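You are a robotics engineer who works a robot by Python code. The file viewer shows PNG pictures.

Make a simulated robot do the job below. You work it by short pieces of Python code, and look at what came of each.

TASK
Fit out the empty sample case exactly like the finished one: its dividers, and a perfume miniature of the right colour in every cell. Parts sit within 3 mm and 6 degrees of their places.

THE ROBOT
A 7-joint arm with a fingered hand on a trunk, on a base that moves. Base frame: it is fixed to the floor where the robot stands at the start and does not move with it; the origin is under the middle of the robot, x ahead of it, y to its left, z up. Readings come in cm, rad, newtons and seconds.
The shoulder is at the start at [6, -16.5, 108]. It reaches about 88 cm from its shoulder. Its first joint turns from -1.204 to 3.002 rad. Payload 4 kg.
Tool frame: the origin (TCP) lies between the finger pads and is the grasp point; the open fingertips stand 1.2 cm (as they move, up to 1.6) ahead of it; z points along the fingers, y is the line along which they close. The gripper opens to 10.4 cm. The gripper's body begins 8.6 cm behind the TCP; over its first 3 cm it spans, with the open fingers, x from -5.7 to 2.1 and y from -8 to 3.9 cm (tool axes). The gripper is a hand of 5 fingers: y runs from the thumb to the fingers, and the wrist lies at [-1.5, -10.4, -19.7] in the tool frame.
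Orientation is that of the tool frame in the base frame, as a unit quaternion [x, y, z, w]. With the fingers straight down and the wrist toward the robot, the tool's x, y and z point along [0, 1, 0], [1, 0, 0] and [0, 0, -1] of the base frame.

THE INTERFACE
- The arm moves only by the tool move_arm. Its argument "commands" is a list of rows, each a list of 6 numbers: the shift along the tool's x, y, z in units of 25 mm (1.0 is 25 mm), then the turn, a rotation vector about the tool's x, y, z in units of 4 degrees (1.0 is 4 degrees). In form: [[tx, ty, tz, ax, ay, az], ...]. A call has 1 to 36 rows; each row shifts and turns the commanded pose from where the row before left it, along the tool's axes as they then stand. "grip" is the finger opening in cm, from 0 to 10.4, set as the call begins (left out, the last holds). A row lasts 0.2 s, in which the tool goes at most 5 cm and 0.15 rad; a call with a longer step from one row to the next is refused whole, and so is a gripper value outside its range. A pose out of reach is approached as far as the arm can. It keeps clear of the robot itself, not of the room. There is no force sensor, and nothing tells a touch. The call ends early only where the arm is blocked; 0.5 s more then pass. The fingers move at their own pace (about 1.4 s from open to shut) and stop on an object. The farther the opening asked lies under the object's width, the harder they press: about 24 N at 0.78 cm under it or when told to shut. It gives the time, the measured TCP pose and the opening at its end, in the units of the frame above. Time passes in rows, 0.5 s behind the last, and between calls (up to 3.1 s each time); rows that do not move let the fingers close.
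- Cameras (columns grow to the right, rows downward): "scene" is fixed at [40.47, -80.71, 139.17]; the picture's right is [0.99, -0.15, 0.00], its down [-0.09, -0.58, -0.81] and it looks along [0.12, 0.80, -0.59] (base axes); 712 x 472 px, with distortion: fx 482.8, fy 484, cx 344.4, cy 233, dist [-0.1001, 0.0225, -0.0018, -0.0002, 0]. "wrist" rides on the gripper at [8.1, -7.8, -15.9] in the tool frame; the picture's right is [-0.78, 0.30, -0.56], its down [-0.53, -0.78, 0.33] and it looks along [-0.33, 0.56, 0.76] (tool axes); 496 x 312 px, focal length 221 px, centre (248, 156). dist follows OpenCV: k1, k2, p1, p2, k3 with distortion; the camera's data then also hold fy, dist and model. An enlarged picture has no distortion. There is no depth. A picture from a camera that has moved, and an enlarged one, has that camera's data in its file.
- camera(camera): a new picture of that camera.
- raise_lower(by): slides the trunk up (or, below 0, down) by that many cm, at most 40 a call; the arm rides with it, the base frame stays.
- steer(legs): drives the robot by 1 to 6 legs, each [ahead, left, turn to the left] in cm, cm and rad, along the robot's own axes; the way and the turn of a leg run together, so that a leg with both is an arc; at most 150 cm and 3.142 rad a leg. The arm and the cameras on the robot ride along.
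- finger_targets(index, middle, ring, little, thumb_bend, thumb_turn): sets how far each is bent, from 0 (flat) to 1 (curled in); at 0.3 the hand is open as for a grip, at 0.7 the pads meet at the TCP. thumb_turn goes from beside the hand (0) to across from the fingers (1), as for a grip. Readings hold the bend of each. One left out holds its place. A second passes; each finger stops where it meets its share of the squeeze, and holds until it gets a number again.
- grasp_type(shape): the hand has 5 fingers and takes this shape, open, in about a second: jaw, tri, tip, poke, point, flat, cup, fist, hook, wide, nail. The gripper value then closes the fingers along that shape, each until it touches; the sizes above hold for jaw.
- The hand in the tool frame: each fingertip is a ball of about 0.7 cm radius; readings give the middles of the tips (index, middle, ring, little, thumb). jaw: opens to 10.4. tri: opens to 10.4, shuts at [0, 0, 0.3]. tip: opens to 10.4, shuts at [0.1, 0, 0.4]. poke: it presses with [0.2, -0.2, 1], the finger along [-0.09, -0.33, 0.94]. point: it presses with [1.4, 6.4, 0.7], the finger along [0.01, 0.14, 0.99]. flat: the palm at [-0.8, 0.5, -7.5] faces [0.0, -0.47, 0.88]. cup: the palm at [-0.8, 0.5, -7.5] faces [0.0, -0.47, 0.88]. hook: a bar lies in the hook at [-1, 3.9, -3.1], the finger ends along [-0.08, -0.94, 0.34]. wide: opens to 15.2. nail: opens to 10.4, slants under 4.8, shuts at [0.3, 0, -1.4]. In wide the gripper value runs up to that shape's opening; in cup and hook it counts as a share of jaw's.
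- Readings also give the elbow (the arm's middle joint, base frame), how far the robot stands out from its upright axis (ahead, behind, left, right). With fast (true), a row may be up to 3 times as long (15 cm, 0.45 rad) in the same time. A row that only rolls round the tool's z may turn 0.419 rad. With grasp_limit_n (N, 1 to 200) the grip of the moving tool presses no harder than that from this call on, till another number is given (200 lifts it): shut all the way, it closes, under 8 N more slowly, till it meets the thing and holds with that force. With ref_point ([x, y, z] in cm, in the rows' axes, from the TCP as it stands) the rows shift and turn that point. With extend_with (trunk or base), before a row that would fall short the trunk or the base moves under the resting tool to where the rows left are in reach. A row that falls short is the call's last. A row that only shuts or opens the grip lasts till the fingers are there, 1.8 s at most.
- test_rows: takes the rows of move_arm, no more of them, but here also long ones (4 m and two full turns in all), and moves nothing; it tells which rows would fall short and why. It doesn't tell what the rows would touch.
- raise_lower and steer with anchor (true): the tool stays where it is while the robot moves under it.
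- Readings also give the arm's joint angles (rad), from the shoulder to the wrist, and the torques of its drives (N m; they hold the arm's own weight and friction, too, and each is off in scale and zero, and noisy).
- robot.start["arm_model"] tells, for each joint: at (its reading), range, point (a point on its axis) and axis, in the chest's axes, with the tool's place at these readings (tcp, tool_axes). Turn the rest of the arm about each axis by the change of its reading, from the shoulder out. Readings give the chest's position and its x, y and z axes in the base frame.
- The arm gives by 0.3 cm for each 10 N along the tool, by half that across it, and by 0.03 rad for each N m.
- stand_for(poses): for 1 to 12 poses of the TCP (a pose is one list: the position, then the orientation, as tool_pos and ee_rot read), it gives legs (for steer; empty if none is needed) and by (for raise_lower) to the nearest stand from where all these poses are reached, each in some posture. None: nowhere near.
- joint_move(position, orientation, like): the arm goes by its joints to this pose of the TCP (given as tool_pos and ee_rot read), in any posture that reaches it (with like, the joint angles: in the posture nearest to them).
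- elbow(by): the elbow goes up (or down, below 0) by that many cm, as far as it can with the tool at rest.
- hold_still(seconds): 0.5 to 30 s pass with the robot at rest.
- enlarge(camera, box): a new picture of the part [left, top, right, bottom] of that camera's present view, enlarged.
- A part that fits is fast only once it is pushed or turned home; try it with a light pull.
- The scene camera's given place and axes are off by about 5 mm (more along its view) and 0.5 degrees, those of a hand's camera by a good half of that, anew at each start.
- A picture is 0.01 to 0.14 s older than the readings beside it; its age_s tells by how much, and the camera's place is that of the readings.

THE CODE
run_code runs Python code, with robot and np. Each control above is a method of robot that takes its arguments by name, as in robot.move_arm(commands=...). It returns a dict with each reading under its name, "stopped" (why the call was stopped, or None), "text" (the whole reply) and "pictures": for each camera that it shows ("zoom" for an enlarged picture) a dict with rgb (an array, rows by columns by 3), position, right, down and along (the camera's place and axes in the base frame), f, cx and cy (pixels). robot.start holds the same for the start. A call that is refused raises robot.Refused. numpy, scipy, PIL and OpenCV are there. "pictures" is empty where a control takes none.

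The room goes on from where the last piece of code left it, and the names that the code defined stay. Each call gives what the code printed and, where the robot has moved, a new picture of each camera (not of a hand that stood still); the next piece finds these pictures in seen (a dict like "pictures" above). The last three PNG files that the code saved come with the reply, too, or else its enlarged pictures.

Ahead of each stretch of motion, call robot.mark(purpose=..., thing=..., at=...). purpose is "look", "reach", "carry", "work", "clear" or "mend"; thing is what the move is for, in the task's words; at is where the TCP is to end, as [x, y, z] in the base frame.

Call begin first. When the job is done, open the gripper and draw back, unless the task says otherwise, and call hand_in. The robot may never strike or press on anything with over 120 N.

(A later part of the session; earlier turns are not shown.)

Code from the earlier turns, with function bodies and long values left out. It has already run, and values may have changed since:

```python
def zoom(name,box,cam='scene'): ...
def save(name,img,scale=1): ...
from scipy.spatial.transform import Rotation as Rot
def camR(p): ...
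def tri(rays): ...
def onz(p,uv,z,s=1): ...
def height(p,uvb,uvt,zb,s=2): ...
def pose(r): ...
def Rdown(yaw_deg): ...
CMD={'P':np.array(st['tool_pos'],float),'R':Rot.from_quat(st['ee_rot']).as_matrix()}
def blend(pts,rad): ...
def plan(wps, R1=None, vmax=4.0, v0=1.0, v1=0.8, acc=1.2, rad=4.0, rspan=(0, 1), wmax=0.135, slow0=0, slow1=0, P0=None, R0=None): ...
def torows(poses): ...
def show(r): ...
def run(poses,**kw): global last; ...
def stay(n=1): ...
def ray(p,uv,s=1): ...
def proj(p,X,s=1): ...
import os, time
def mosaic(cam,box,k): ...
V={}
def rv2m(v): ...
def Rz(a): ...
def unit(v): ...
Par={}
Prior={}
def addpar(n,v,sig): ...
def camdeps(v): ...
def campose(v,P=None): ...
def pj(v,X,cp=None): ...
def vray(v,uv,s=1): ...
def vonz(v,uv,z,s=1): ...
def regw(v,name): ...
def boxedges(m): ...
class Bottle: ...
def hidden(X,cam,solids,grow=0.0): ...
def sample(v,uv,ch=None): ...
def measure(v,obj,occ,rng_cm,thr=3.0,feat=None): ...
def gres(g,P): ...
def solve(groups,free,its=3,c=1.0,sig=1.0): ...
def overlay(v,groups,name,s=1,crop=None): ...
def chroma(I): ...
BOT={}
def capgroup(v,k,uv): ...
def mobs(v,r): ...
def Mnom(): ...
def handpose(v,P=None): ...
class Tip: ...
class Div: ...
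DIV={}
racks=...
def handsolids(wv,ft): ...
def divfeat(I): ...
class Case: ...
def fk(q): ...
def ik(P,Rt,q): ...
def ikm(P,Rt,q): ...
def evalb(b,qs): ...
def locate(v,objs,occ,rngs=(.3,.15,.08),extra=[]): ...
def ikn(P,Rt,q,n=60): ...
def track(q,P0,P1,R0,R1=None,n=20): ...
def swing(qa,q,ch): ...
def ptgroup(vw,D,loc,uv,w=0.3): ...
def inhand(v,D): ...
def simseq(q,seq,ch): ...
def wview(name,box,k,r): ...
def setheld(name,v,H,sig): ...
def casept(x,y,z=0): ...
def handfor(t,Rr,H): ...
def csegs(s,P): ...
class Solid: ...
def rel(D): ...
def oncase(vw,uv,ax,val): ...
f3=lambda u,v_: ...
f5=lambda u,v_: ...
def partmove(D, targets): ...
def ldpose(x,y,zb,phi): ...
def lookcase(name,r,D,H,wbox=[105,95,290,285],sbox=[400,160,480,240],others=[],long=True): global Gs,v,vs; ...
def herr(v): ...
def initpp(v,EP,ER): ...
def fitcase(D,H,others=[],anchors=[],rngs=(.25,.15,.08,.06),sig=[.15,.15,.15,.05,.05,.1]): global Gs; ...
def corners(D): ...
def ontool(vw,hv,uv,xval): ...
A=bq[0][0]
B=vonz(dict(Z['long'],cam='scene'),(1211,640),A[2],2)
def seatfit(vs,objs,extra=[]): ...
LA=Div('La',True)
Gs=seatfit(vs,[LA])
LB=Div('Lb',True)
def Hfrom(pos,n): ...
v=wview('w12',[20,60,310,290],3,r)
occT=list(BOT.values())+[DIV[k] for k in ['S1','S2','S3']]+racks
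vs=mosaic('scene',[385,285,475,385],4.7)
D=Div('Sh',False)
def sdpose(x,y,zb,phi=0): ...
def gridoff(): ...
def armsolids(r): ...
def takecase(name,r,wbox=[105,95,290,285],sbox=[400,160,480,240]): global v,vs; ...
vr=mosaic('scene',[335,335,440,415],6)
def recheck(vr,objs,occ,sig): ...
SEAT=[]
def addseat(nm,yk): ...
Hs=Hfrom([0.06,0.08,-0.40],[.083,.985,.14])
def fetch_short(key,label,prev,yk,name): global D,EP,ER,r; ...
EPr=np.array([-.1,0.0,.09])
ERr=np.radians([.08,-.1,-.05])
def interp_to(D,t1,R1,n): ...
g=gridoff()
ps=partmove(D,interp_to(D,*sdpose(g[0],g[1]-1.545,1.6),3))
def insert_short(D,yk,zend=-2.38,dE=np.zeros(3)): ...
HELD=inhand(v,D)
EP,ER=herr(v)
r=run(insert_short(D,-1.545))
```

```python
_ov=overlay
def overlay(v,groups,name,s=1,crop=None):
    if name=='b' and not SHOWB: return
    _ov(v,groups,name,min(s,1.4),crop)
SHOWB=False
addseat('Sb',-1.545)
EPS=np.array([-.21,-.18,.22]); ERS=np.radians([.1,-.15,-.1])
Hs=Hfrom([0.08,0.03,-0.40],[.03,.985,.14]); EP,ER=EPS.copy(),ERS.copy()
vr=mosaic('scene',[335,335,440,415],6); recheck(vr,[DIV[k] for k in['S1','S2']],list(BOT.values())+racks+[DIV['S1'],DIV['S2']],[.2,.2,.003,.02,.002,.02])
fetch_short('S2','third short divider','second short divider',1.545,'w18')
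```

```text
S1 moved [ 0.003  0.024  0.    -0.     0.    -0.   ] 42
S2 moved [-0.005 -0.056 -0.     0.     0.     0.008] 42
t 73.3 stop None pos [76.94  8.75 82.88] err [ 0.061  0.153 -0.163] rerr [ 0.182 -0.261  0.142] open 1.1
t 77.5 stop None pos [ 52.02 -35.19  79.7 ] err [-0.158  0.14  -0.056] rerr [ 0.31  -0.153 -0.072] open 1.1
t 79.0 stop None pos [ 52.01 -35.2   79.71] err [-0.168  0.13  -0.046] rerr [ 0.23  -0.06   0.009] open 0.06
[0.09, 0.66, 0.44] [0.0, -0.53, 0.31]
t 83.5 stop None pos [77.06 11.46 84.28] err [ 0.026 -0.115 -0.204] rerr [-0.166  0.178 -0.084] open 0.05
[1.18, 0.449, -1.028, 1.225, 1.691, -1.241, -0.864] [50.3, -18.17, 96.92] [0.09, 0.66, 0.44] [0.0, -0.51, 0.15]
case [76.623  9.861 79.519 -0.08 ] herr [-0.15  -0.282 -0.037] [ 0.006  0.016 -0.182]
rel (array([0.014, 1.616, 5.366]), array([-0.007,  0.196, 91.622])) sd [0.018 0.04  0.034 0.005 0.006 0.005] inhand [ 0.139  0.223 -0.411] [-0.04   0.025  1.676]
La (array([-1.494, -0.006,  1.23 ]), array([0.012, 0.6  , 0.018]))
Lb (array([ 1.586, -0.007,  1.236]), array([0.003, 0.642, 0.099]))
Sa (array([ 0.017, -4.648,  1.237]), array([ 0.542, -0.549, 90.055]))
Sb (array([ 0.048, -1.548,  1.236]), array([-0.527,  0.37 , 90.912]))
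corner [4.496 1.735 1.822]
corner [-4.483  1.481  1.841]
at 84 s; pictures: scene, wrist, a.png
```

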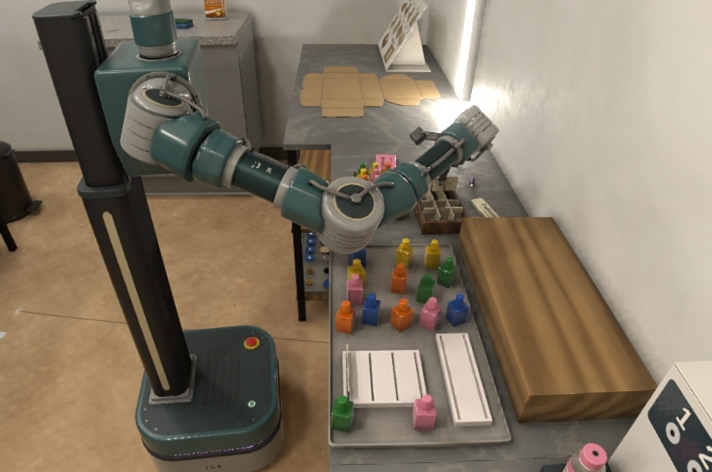

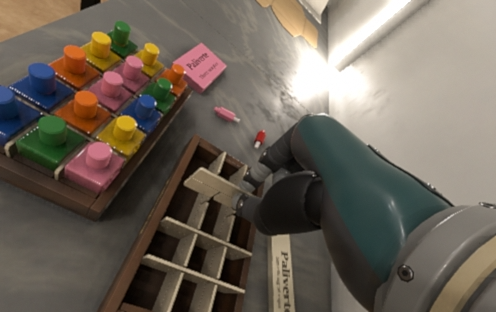

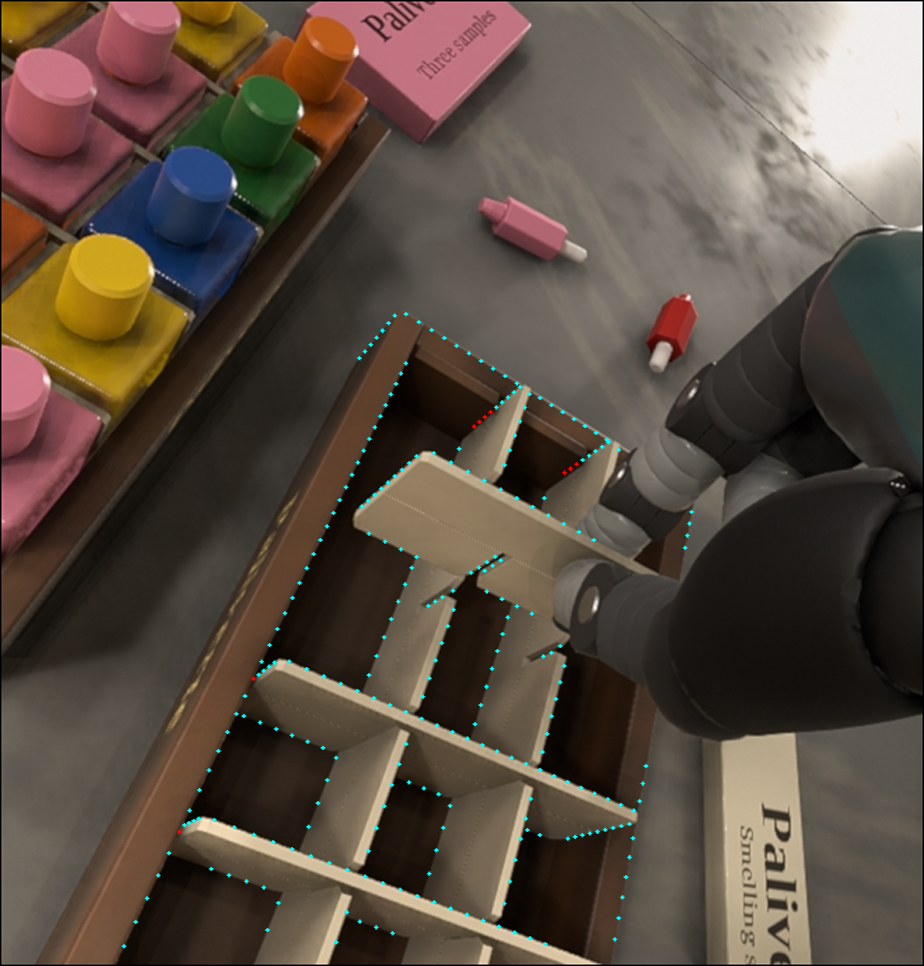

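```python
EPS=np.array([-.2,-.18,.24])
def seat_short(yk,name):
    global r,HELD,EP,ER
    HELD=inhand(v,D); e,ER=herr(v)
    r=run(insert_short(D,yk,dE=0.75*(EPS-e))); print(r['fingertips'][0],r['fingertips'][4]); EP=EPS.copy()
    takecase(name,r,wbox=[100,60,320,290]); fitcase(D,HELD,anchors=[LA,LB]+SEAT,others=[LA,LB]+SEAT,rngs=(.3,.15,.08,.06)); corners(D)
seat_short(1.545,'w19')
```

```text
bottom [0.006 1.608 1.831] target 0.04599952809273178 1.5382372891687373
t 86.2 stop None pos [77.16 11.51 79.99] err [ 0.06   0.098 -0.076] rerr [ 0.057  0.188 -0.31 ] open 0.06
[0.09, 0.66, 0.44] [0.0, -0.51, 0.15]
case [76.743  9.886 79.52  -0.087] herr [-0.192 -0.198  0.24 ] [ 0.122  0.02  -0.195]
rel (array([-0.048,  1.524,  1.265]), array([-0.173, -0.033, 90.629])) sd [0.026 0.061 0.066 0.009 0.013 0.008] inhand [ 0.11   0.247 -0.447] [-0.143  0.204  0.279]
La (array([-1.555, -0.047,  1.274]), array([0.165, 0.657, 0.1  ]))
Lb (array([ 1.52 , -0.026,  1.29 ]), array([0.138, 0.69 , 0.104]))
Sa (array([-0.003, -4.665,  1.264]), array([ 0.195, -0.213, 90.123]))
Sb (array([-0.001, -1.556,  1.266]), array([-0.362,  0.454, 90.231]))
corner [ 4.451  1.567 -2.26 ]
corner [-4.531  1.469 -2.281]
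at 86 s; pictures: scene, wrist, a.png
```

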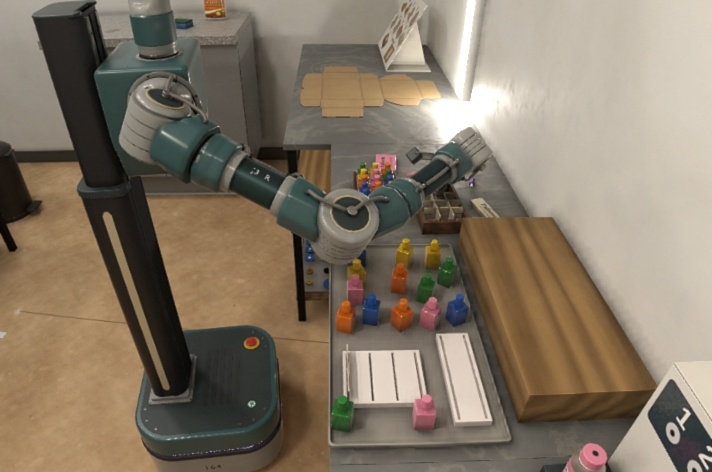

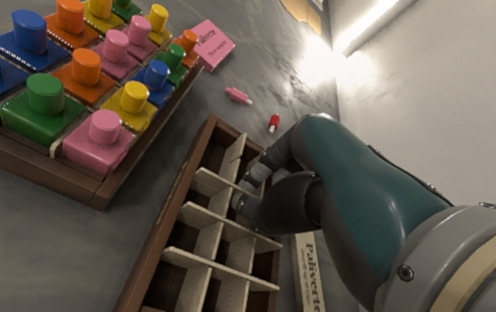

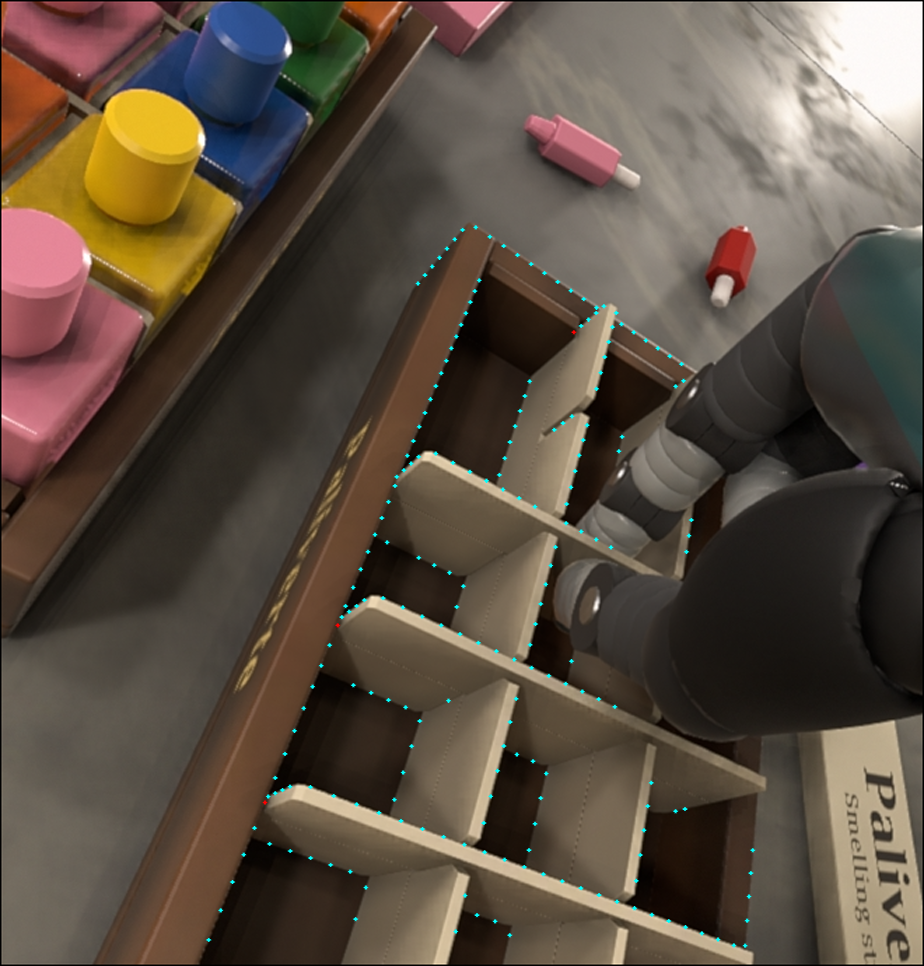

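```python
class CDiv(Div):
    def __init__(s,name,long): Div.__init__(s,name,long); s.deps=[name,s.dn,'case']
    def pose(s,P):
        q=P[s.name];c=P['case']; return c[:3]+Rz(c[3])@q[:3],Rz(c[3]+q[3])@rv2m([q[4],q[5],0])
def addc(nm,x,y,long):
    addpar(nm,[x,y,1.245,0 if long else np.pi/2,0,0],[.04,.04,.1,.004 if long else .02,.004 if long else .008,.02]); return CDiv(nm,long)
LA=addc('La',-1.54,0,True); LB=addc('Lb',1.54,0,True)
SEAT=[addc('Sa',0,-4.635,False),addc('Sb',0,-1.545,False),addc('Sc',0,1.545,False)]
vr=mosaic('scene',[335,335,440,415],6); recheck(vr,[DIV['S1']],list(BOT.values())+racks,[.2,.2,.003,.02,.002,.02])
EP,ER=EPS.copy(),ERS.copy(); EPr=np.array([-.14,0.03,.1])
fetch_short('S1','fourth short divider','third short divider',4.635,'w20')
```

```text
S1 moved [0.003 0.018 0.    0.    0.    0.001] 42
t 88.4 stop None pos [77.07 11.43 82.85] err [-0.03   0.018 -0.216] rerr [ 0.057  0.188 -0.31 ] open 1.05
t 92.6 stop None pos [ 48.39 -34.62  79.67] err [-0.199  0.074 -0.097] rerr [ 0.149 -0.14  -0.046] open 1.05
t 94.1 stop None pos [ 48.48 -34.57  79.72] err [-0.109  0.124 -0.047] rerr [ 0.149 -0.14  -0.046] open 0.01
[0.15, 0.17, 0.27] [0.01, -1.02, 0.26]
t 98.5 stop None pos [77.4  14.6  84.39] err [-0.025 -0.1   -0.074] rerr [-0.07  -0.161  0.17 ] open 0.01
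[1.124, 0.347, -0.911, 1.203, 1.552, -1.29, -0.829] [51.31, -15.68, 95.53] [0.15, 0.17, 0.27] [-0.01, -0.93, 0.32]
case [76.753  9.88  79.52  -0.089] herr [-0.276 -0.41   0.005] [-0.059 -0.145 -0.023]
rel (array([0.117, 4.55 , 5.286]), array([-0.286,  3.03 , 99.536])) sd [0.026 0.059 0.042 0.005 0.01  0.016] inhand [-0.108  0.169 -0.317] [1.705 1.901 9.366]
La (array([-1.537, -0.001,  1.226]), array([0.05 , 0.634, 0.112]))
Lb (array([ 1.569, -0.012,  1.194]), array([-0.121,  0.659, -0.049]))
Sa (array([ 0.011, -4.639,  1.237]), array([ 0.154, -0.096, 90.141]))
Sb (array([ 0.005, -1.523,  1.24 ]), array([-0.36 ,  0.159, 89.989]))
Sc (array([-0.032,  1.531,  1.24 ]), array([ 0.259, -0.341, 90.46 ]))
corner [4.45  5.157 1.608]
corner [-4.405  3.671  1.901]
at 99 s; pictures: scene, wrist, a.png
```

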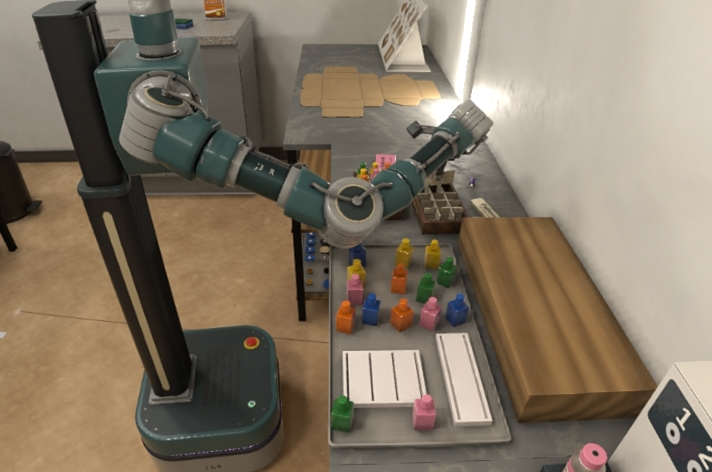

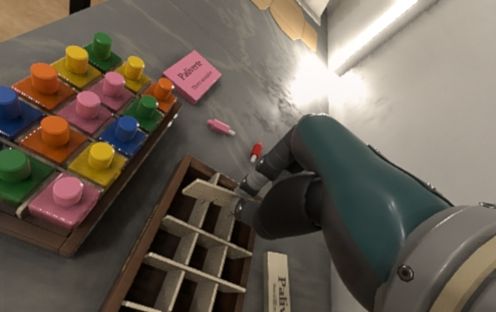

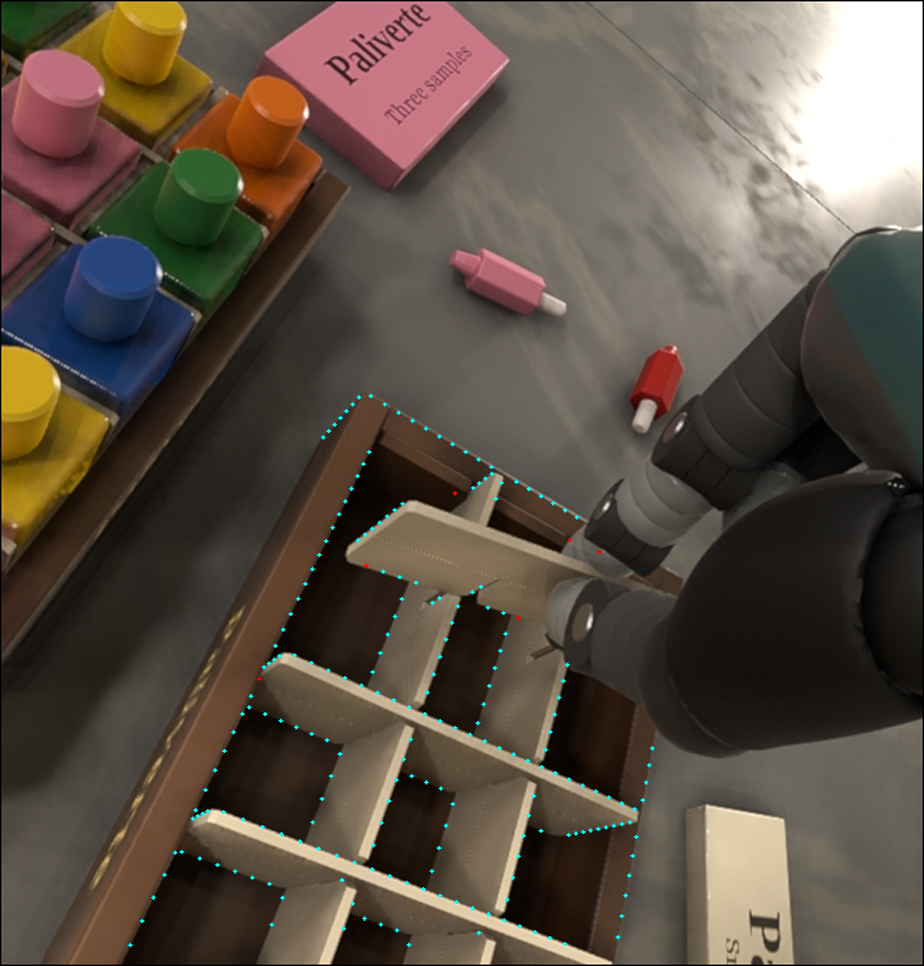

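```python
SHOWB=True
H2=Hfrom([0.08,-0.36,-0.40],[.14,.985,.02]); EP=np.array([-.25,-.35,.05])
fitcase(D,H2,anchors=[LA,LB]+SEAT,others=[LA,LB]+SEAT,rngs=(.4,.3,.25,.15,.08,.06)); corners(D); print(inhand(v,D))
_ov(v,Gs,'a',3,[220,310,500,490]); _ov(vs,Gs,'b',2.5,[220,60,560,300]); SHOWB=False
```

```text
case [76.753  9.878 79.52  -0.089] herr [-0.278 -0.418  0.001] [ 0.007 -0.186  0.001]
rel (array([-0.01 ,  4.189,  5.271]), array([ 2.572, -3.988, 99.185])) sd [0.017 0.038 0.032 0.004 0.006 0.005] inhand [ 0.007 -0.187 -0.355] [-0.026  2.743  2.707]
La (array([-1.538, -0.003,  1.226]), array([0.04 , 0.599, 0.103]))
Lb (array([ 1.569, -0.013,  1.194]), array([-0.119,  0.641, -0.056]))
Sa (array([ 0.01 , -4.639,  1.238]), array([ 0.159, -0.097, 90.143]))
Sb (array([ 0.005, -1.528,  1.244]), array([-0.286,  0.112, 90.025]))
Sc (array([-0.033,  1.525,  1.244]), array([ 0.328, -0.39 , 90.502]))
corner [4.457 5.161 1.84 ]
corner [-4.409  3.726  1.652]
(array([ 0.007, -0.187, -0.355]), array([[ 0.187,  0.982,  0.011],
       [ 0.98 , -0.187,  0.067],
       [ 0.068, -0.002, -0.998]]))
at 99 s; pictures: a.png, b.png
```

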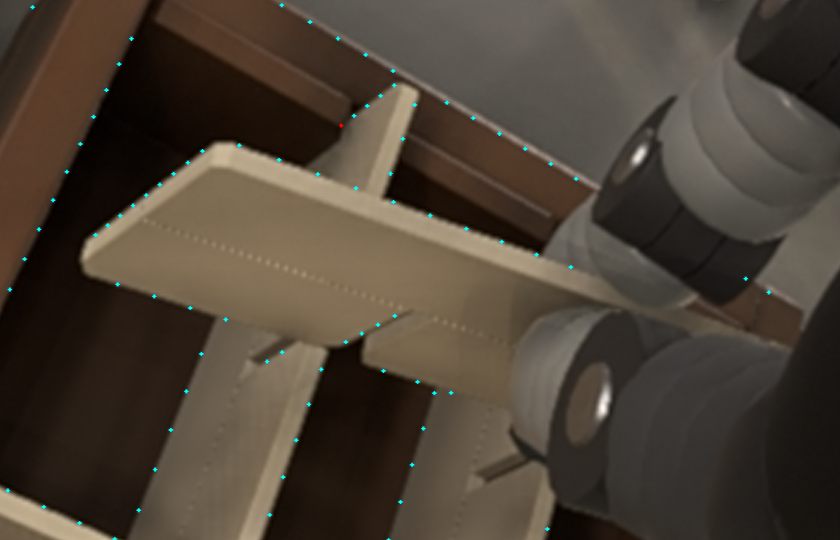

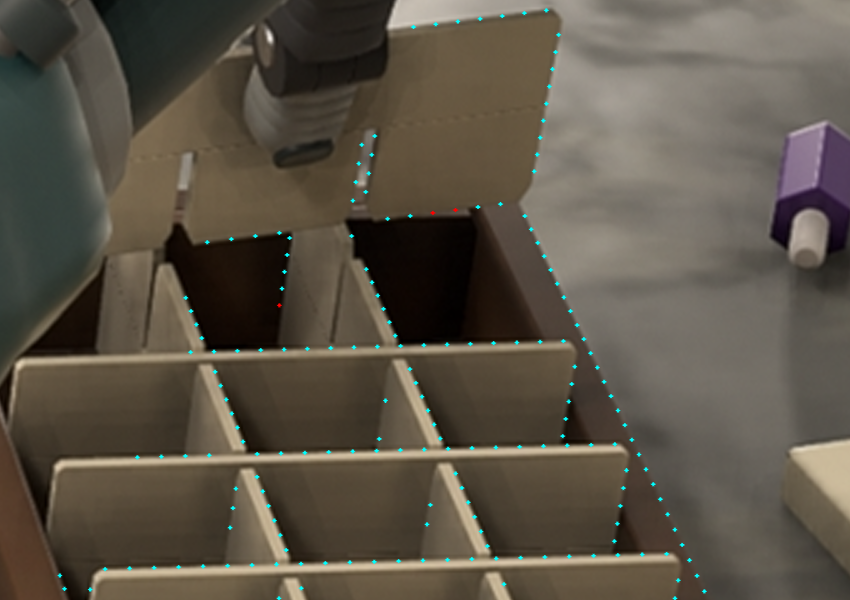

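```python
HELD=inhand(v,D); e,ER=herr(v); g=gridoff()
r=robot.elbow(by=9); show(r); print(r['joint angles'],r['elbow'],r['fingertips'][0],r['fingertips'][4])
dE=0.75*(EPS-e)
ps=[(p-dE,R_) for p,R_ in partmove(D,interp_to(D,*sdpose(g[0],g[1]+4.635,1.65),3))]
if np.abs(np.array(r['tool_pos'])-CMD['P']).max()<0.35:
    r=run(ps); print(r['fingertips'][0],r['fingertips'][4]); EP=EPS.copy()
    takecase('w21',r,wbox=[100,60,320,290]); fitcase(D,HELD,anchors=[LA,LB]+SEAT,others=[LA,LB]+SEAT,rngs=(.4,.3,.15,.08,.06)); corners(D)
```

```text
t 100.0 stop None pos [77.33 14.55 84.37] err [-0.095 -0.15  -0.094] rerr [ 0.037 -0.274  0.048] open 0.01
[1.449, 0.457, -1.529, 1.203, 2.066, -0.963, -0.915] [52.25, -18.76, 104.16] [0.21, 0.19, 0.4] [-0.01, -0.93, 0.32]
t 100.8 stop None pos [77.39 14.86 83.92] err [-0.131 -0.015 -0.228] rerr [ 0.322 -0.216 -0.096] open 0.01
[0.21, 0.19, 0.4] [-0.01, -0.93, 0.32]
case [76.75   9.879 79.52  -0.089] herr [-0.286 -0.236  0.002] [ 0.052 -0.115  0.124]
rel (array([0.028, 4.624, 4.94 ]), array([-0.366, -0.087, 89.475])) sd [0.017 0.031 0.022 0.005 0.004 0.005] inhand [ 0.008 -0.142 -0.32 ] [-0.365  0.247 -0.631]
La (array([-1.528,  0.005,  1.214]), array([-0.003,  0.818,  0.062]))
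Lb (array([ 1.561, -0.008,  1.219]), array([-0.035,  0.822,  0.013]))
Sa (array([ 0.013, -4.64 ,  1.239]), array([ 0.036, -0.065, 90.076]))
Sb (array([ 0.025, -1.505,  1.224]), array([ 1.44 , -1.714, 89.874]))
Sc (array([-0.031,  1.551,  1.226]), array([-0.038, -0.25 , 90.275]))
corner [4.537 4.572 1.428]
corner [-4.446  4.654  1.383]
at 101 s; pictures: scene, wrist, a.png
```

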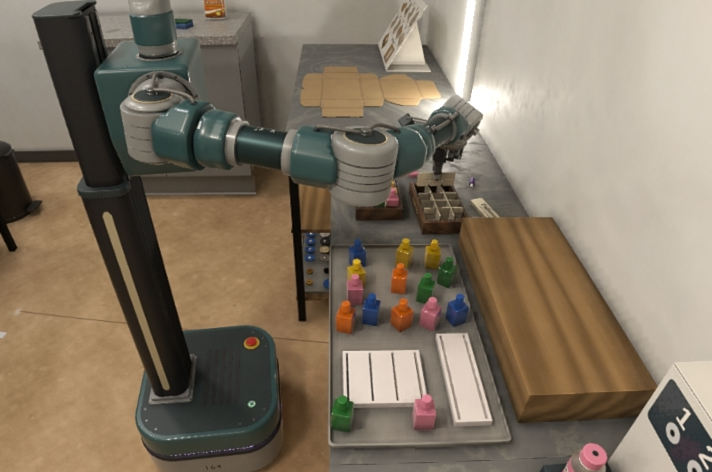

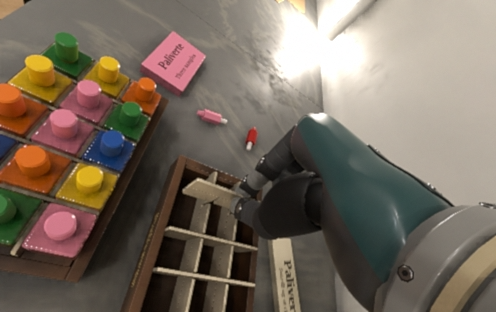

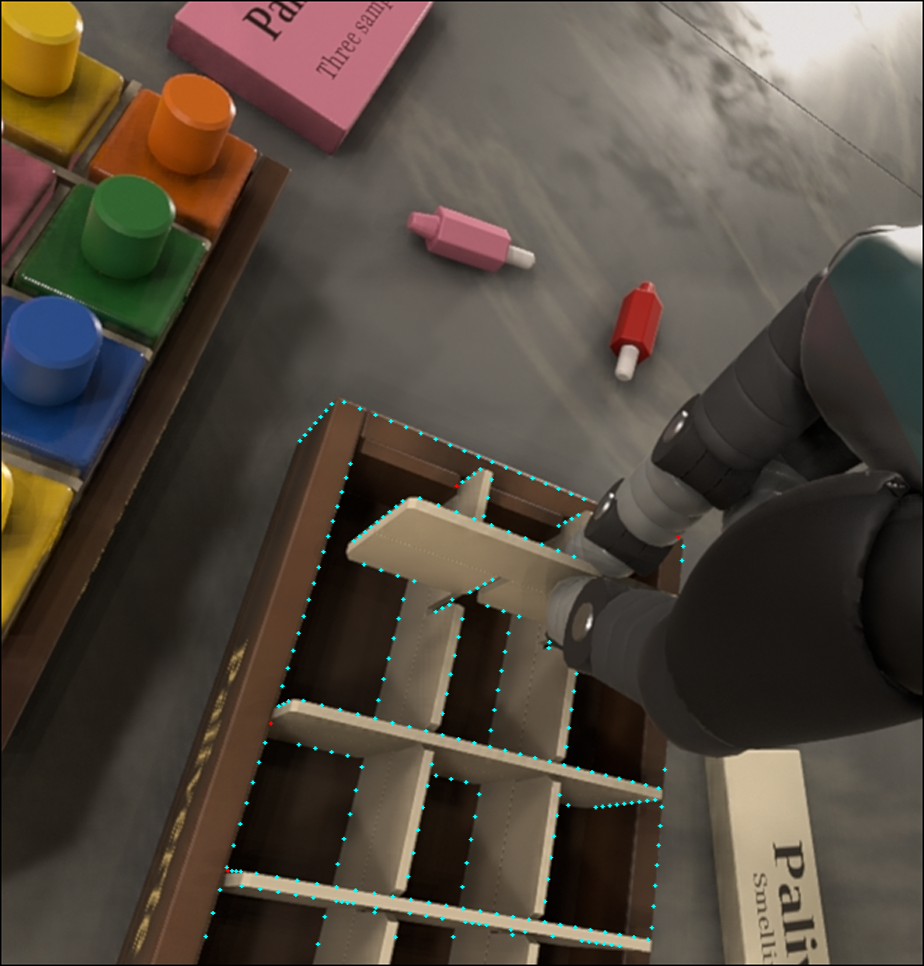

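```python
HELD=inhand(v,D); e,ER=herr(v); dE=(EPS-e)*[.5,.4,.75]
ps=insert_short(D,4.635,dE=dE)[1:]
r=run(ps); print(r['fingertips'][0],r['fingertips'][4],r['elbow']); EP=EPS.copy()
takecase('w22',r,wbox=[100,60,320,290]); fitcase(D,HELD,anchors=[LA,LB]+SEAT,others=[LA,LB]+SEAT,rngs=(.3,.15,.08,.06)); corners(D)
```

```text
bottom [0.046 4.613 1.405] target 0.016702025763672856 4.633165001055761
t 102.9 stop None pos [77.53 14.93 80.2 ] err [0.067 0.064 0.015] rerr [ 0.2    0.061 -0.034] open 0.01
[0.18, 0.34, 0.45] [-0.01, -0.93, 0.32] [52.23, -18.09, 103.58]
case [76.839  9.902 79.52  -0.098] herr [-0.157 -0.177  0.193] [ 0.2    0.006 -0.148]
rel (array([-0.047,  4.626,  1.265]), array([ 0.34 , -0.354, 89.629])) sd [0.022 0.041 0.044 0.008 0.009 0.006] inhand [ 0.021 -0.159 -0.419] [-0.145 -0.309 -0.621]
La (array([-1.545,  0.012,  1.251]), array([0.072, 0.664, 0.103]))
Lb (array([ 1.537, -0.002,  1.258]), array([0.033, 0.694, 0.032]))
Sa (array([ 0.003, -4.633,  1.27 ]), array([ 0.061, -0.041, 90.133]))
Sb (array([ 0.02 , -1.524,  1.24 ]), array([ 2.529, -2.541, 90.078]))
Sc (array([0.005, 1.57 , 1.249]), array([-0.465,  0.359, 90.163]))
corner [ 4.445  4.625 -2.27 ]
corner [-4.538  4.683 -2.271]
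at 103 s; pictures: scene, wrist, a.png
```

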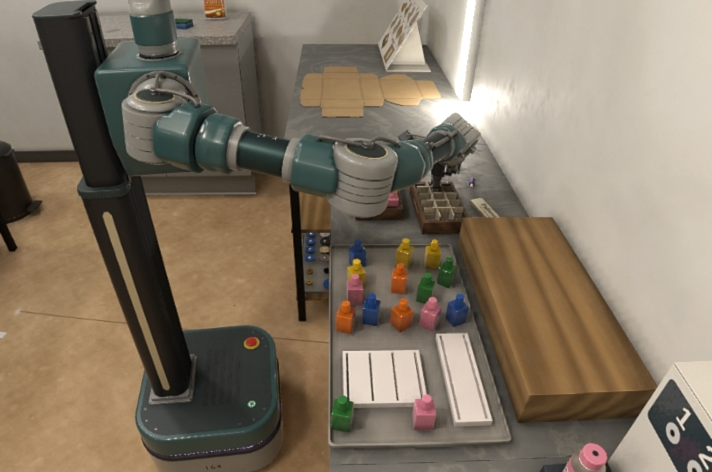

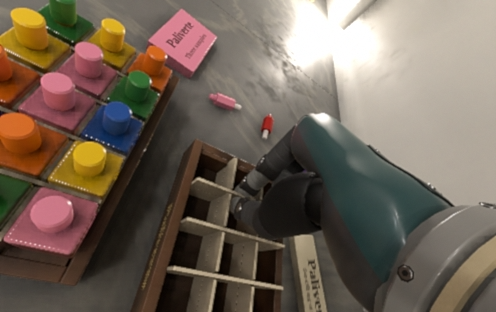

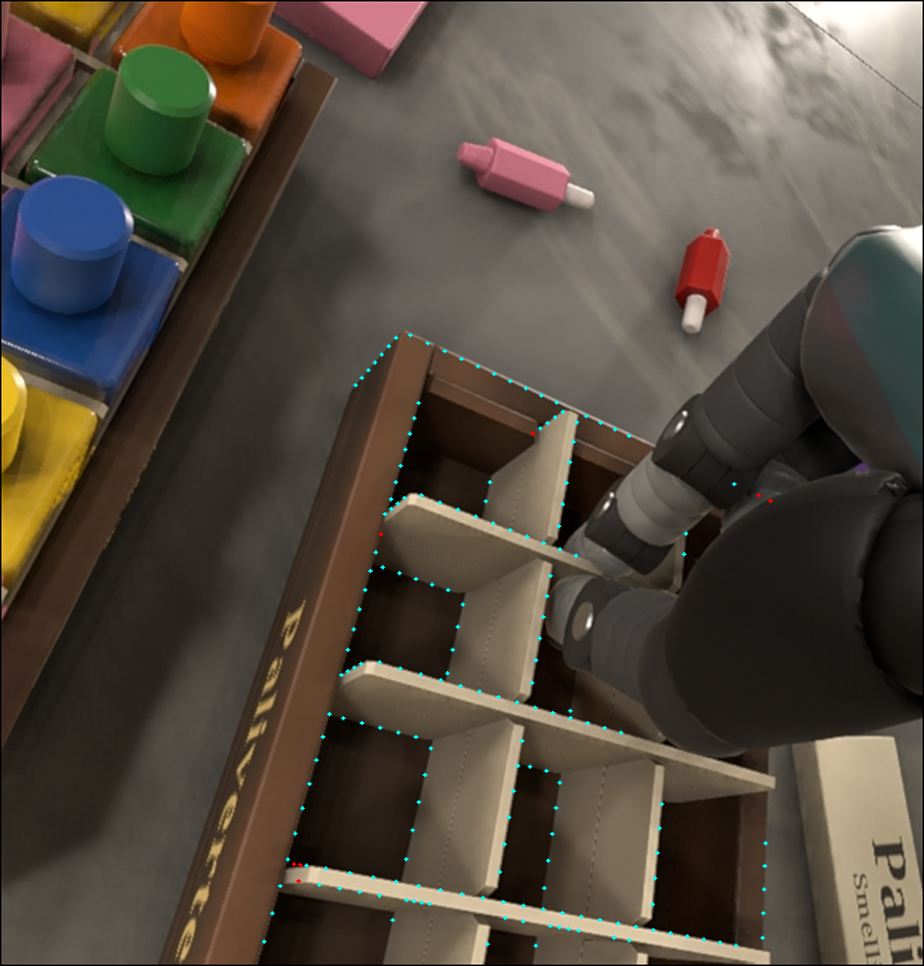

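```python
Prior['Sb'][1][5]=.008
SEAT.append(addc('Sd',0,4.635,False))
for o in SEAT: Prior[o.name][1][5]=.008; Par[o.name][4:]=0
LAY={(0,4):'G',(1,4):'Y',(2,4):'O',(0,3):'Y',(1,3):'P',(2,3):'G',(0,2):'O',(1,2):'P',(2,2):'B',(0,1):'B',(1,1):'O',(2,1):'Y',(0,0):'B',(1,0):'G',(2,0):'P'}
vt=mosaic('scene',[325,232,485,340],6); vt['solids']=armsolids(r); vt2=mosaic('scene',[325,385,445,440],6)
old={k:Par[k].copy() for k in BOT}
for k,o in BOT.items():
    for rng in(.2,.08):
        g=measure(vt2 if k in('G3','P3') else vt,o,list(BOT.values()),rng)
        if g: solve([g],[k])
    print(k,np.round(Par[k]-old[k],3),end='; '); Par[k][:]=old[k]
def clearance(k,yaw,rest):
    Rh=Rdown(yaw); c=np.r_[Par[k][:2],0]; m=9
    segs=[((.9,1.55),(.9,3.3),.8),((-.9,1.55),(-.9,3.3),.8),((0,-1.9),(0,-2.6),.85)]
    for j in rest:
        if j==k: continue
        p=(Rh.T@(np.r_[Par[j][:2],0]-c))[:2]
        for a,b,rr in segs:
            a=np.array(a);b=np.array(b);t=np.clip((p-a)@(b-a)/((b-a)@(b-a)),0,1); m=min(m,np.linalg.norm(p-a-t*(b-a))-rr-.7)
    for a,b,rr in segs:
        w=c+Rh@np.r_[b,0]; m=min(m,np.cross(d_board,np.r_[w[:2],0]-np.r_[B_board[:2],0])[2]-rr)
    return m
d_board=unit(A-B) if False else unit(np.array([77.711-72.167,-2.497+45.885,0])); B_board=np.array([72.167,-45.885,83.167])
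def yawopts(k):
    y=(np.degrees(Par[k][2])+45)%90; return [y]+([y-90] if y>82 else [])
import functools
@functools.lru_cache(None)
def best(done,rest):
    if not rest: return 9,()
    res=(-9,())
    for c in LAY:
        if c in done: continue
        i,j=c
        if (i>0 and (i-1,j) not in done) or (j>0 and (i,j-1) not in done): continue
        for k in rest:
            if k[0]!=LAY[c]: continue
            m,y=max((min(clearance(k,y,rest),1.5),y) for y in yawopts(k))
            if m<=res[0]: continue
            m2,s=best(done|frozenset([c]),rest-frozenset([k]))
            if min(m,m2)>res[0]: res=(min(m,m2),((c,k,y,m),)+s)
    return res
m,ORDER=best(frozenset(),frozenset(BOT)); print(); print(m)
for x in ORDER: print(x)
```

```text
B1 [-0.004  0.005 -0.026]; Y2 [ 0.001  0.01  -0.002]; Y3 [-0.005  0.009 -0.003]; G1 [-0.011 -0.029  0.001]; Y1 [-0.     0.018  0.003]; O2 [0.004 0.006 0.001]; G2 [ 0.007 -0.016 -0.002]; P1 [-0.001  0.001  0.002]; B2 [ 0.007  0.008 -0.003]; O1 [-0.006 -0.001  0.001]; O3 [ 0.003 -0.008 -0.002]; P2 [-0.004  0.001 -0.006]; B3 [ 0.003 -0.009 -0.007]; G3 [ 0.004 -0.002  0.003]; P3 [-0.002  0.002  0.004]; 
0.4739143941904611
((0, 0), 'B3', np.float64(60.50713620938815), 1.5)
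((0, 1), 'B1', np.float64(59.4037608747552), 1.5)
((0, 2), 'O2', np.float64(26.30294931920423), 1.5)
((0, 3), 'Y1', np.float64(56.135482761275846), np.float64(0.4739143941904611))
((0, 4), 'G2', np.float64(13.518580989402473), 1.5)
((1, 0), 'G3', np.float64(24.44491609728708), 1.5)
((1, 1), 'O3', np.float64(70.72908110332547), 1.5)
((1, 2), 'P2', np.float64(4.3654783530517065), 1.5)
((1, 3), 'P3', np.float64(36.18328558969261), 1.5)
((1, 4), 'Y3', np.float64(33.17315425350981), 1.5)
((2, 0), 'P1', np.float64(39.52190417454928), 1.5)
((2, 1), 'Y2', np.float64(8.44822045884299), 1.5)
((2, 2), 'B2', np.float64(24.52495776074187), np.float64(0.7507755586584641))
((2, 3), 'G1', np.float64(88.58453091102723), 1.5)
((2, 4), 'O1', np.float64(19.21322149381674), 1.5)
at 103 s; pictures: 311_zoom.png, 312_zoom.png, 313_zoom.png
```

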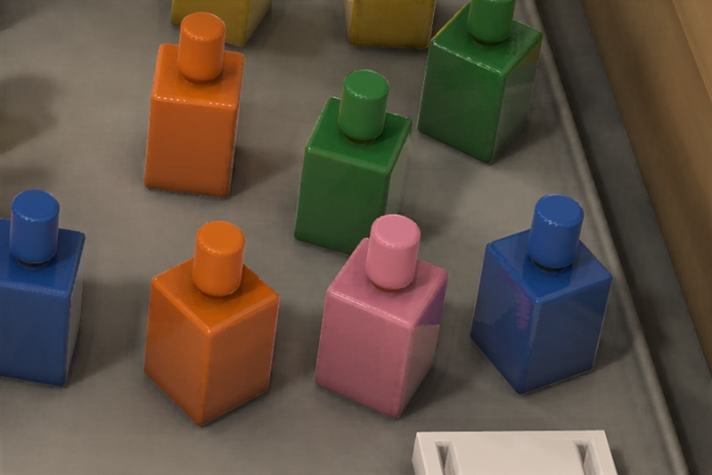

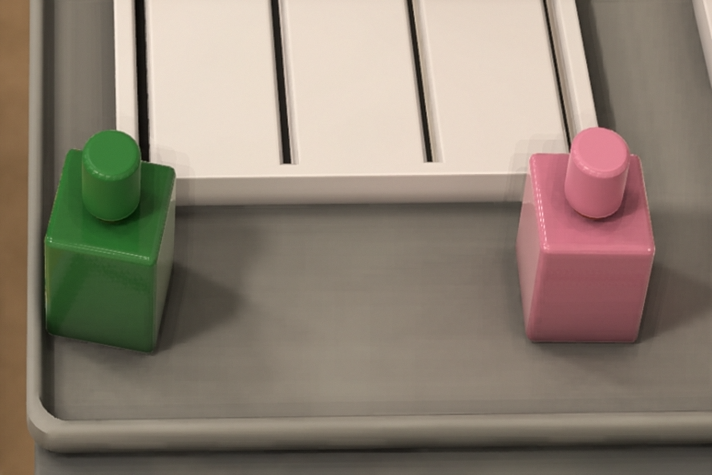

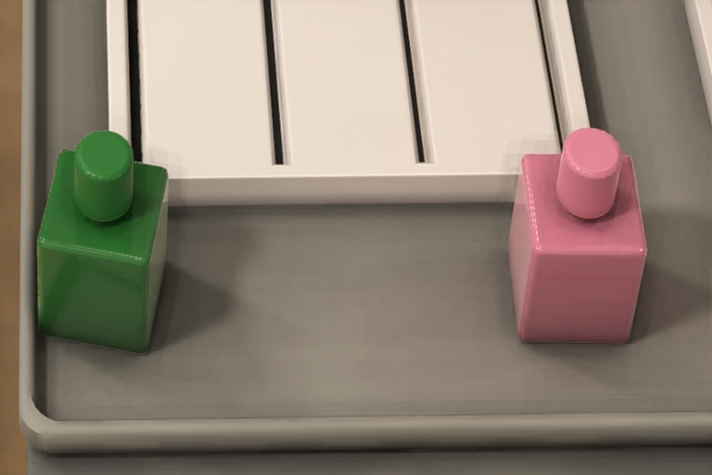

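```python
NAME={'B':'blue','G':'green','Y':'yellow','O':'orange','P':'pink'}
P0=CMD['P'].copy()
robot.mark(purpose='clear',thing='fourth short divider',at=(P0+[0,0,5]).tolist())
r=run(stay(1)+plan([P0+[0,0,5.0]],vmax=2,v0=.5,v1=1.2),grip=1.0)
CAPT=np.array([0.02,0.17,-0.45])
def grasppose(k,yaw):
    Rt=Rdown(yaw); top=np.r_[Par[k][:2],Par['ztray'][0]+Par['bdim'][3]]; return top-Rt@CAPT,Rt
c,k,yaw,_=ORDER[0]; pt,Rt=grasppose(k,yaw)
EPr=np.array([-.15,-.03,.14]); pc=pt-EPr; Rc=rv2m(-ERr)@Rt
robot.mark(purpose='reach',thing='blue miniature',at=pt.tolist())
r=robot.grasp_type(shape='tri')
ps=plan([CMD['P']+[-1.5,-5,1.8],pc+[0,0,6],pc+[0,0,2.0]],Rc,vmax=4.5,v0=1.2,v1=.7,rad=[4,3.5],rspan=(0,.9))
r=run(ps,grip=2.0); print(r['joint angles'],r['elbow'],r['fingertips'])
v=wview('w23',[0,20,310,300],3,r); initpp(v,EPr,ERr)
occT=list(BOT.values())
Gx,sd=locate(v,list(BOT.values()),occT); print(herr(v)[0],np.degrees(herr(v)[1]),handpose(v)[0]-pt)
overlay(v,Gx,'a',1.3)
```

```text
t 105.1 stop None pos [77.28 14.89 85.2 ] err [-0.183  0.024  0.015] rerr [ 0.184 -0.052 -0.038] open 1.02
t 109.7 stop None pos [ 69.47 -24.71  84.02] err [-0.012  0.091 -0.011] rerr [0.109 0.011 0.008] open 1.85
[1.44, 1.248, -1.529, 1.396, 2.094, -1.117, -1.065] [33.75, -37.23, 106.81] [[0.88, 1.71, 0.36], [-0.91, 1.67, 0.42], [-2.45, -0.66, -5.53], [-3.66, -0.8, -6.22], [0.01, -1.83, 0.37]]
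[-0.093 -0.203  0.131] [-0.116 -0.027  0.023] [ 0.057 -0.173  1.991]
at 110 s; pictures: scene, wrist, a.png
```

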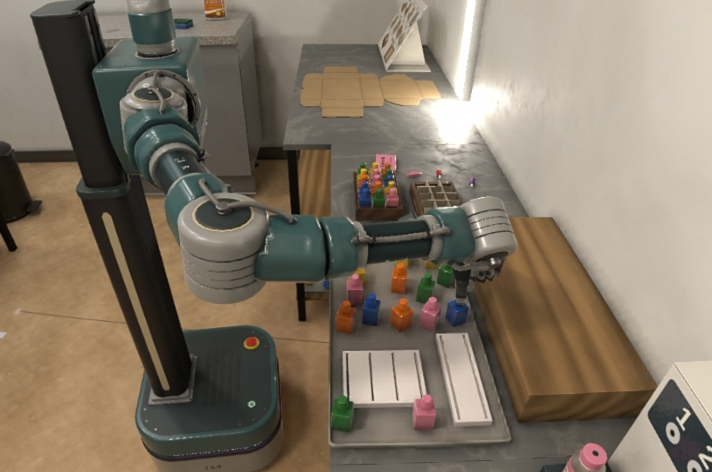

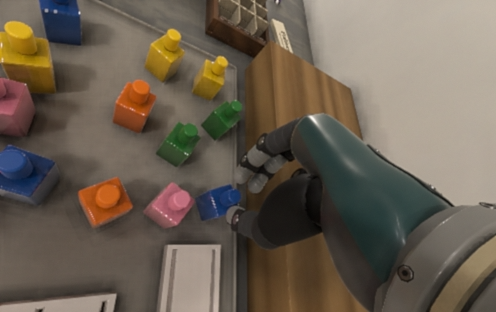

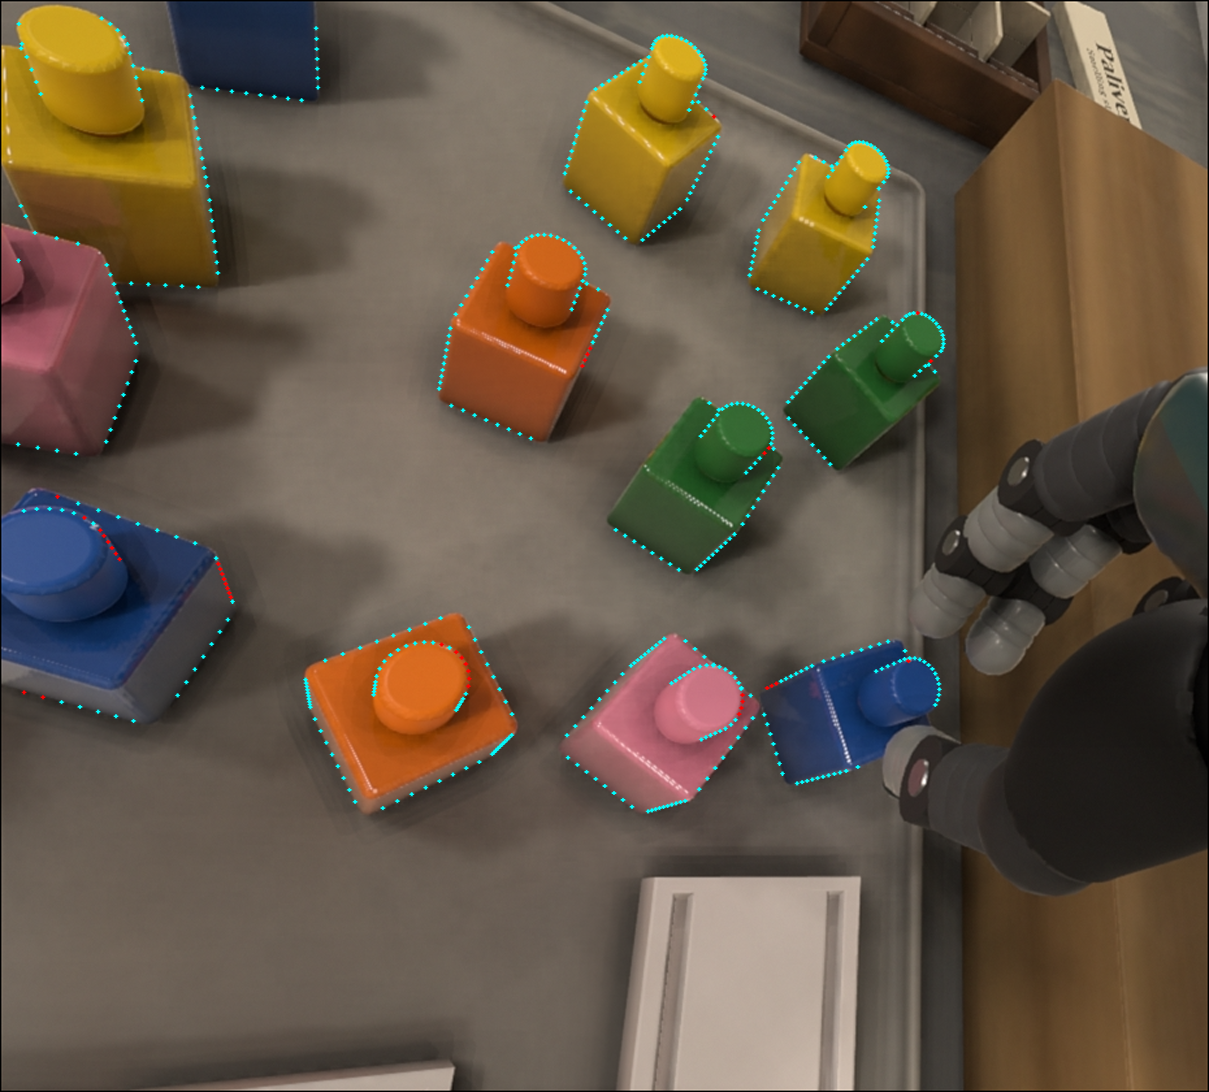

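```python
Am=[];bm=[]
for n in range(4,24):
    x=V.get('w%d'%n)
    if x is None or n in(7,): continue
    p,Rh=handpose(x); Am.append(np.c_[np.eye(3),Rh[:,:2]]); bm.append(p-np.array(x['read']['tool_pos']))
sol=np.linalg.lstsq(np.concatenate(Am),np.concatenate(bm),rcond=None)[0]; print('const, mount xy',sol,np.std(np.concatenate(Am)@sol-np.concatenate(bm)))
e,_=herr(v); EPr=0.6*e+0.4*EPr; pc=pt-EPr
r=run(plan([pc],Rc,vmax=.9,v0=.7,v1=.5))
r=run(stay(1),grip=0,grasp_limit_n=8); print(r['fingertips'])
v=wview('w24',[130,110,290,250],3,r); initpp(v,EPr,ERr)
Gx,sd=locate(v,[o for kk,o in BOT.items() if kk!=k],occT); print(herr(v)[0])
save('a',v['rgb'],2)
```

```text
const, mount xy [-0.132 -0.237  0.171  0.058 -0.005] 0.07317737859017107
t 110.8 stop None pos [ 69.46 -24.61  81.99] err [ 0.013  0.087 -0.046] rerr [-0.031 -0.071  0.148] open 1.85
t 112.1 stop None pos [ 69.5  -24.64  81.98] err [ 0.053  0.057 -0.056] rerr [-0.031 -0.071  0.148] open 0.53
[[0.96, 1.0, 0.43], [-0.87, 1.08, 0.4], [-2.48, -0.75, -5.92], [-3.62, -0.76, -6.64], [0.0, -0.97, 0.28]]
[-0.171 -0.137  0.111]
at 112 s; pictures: scene, wrist, a.png
```

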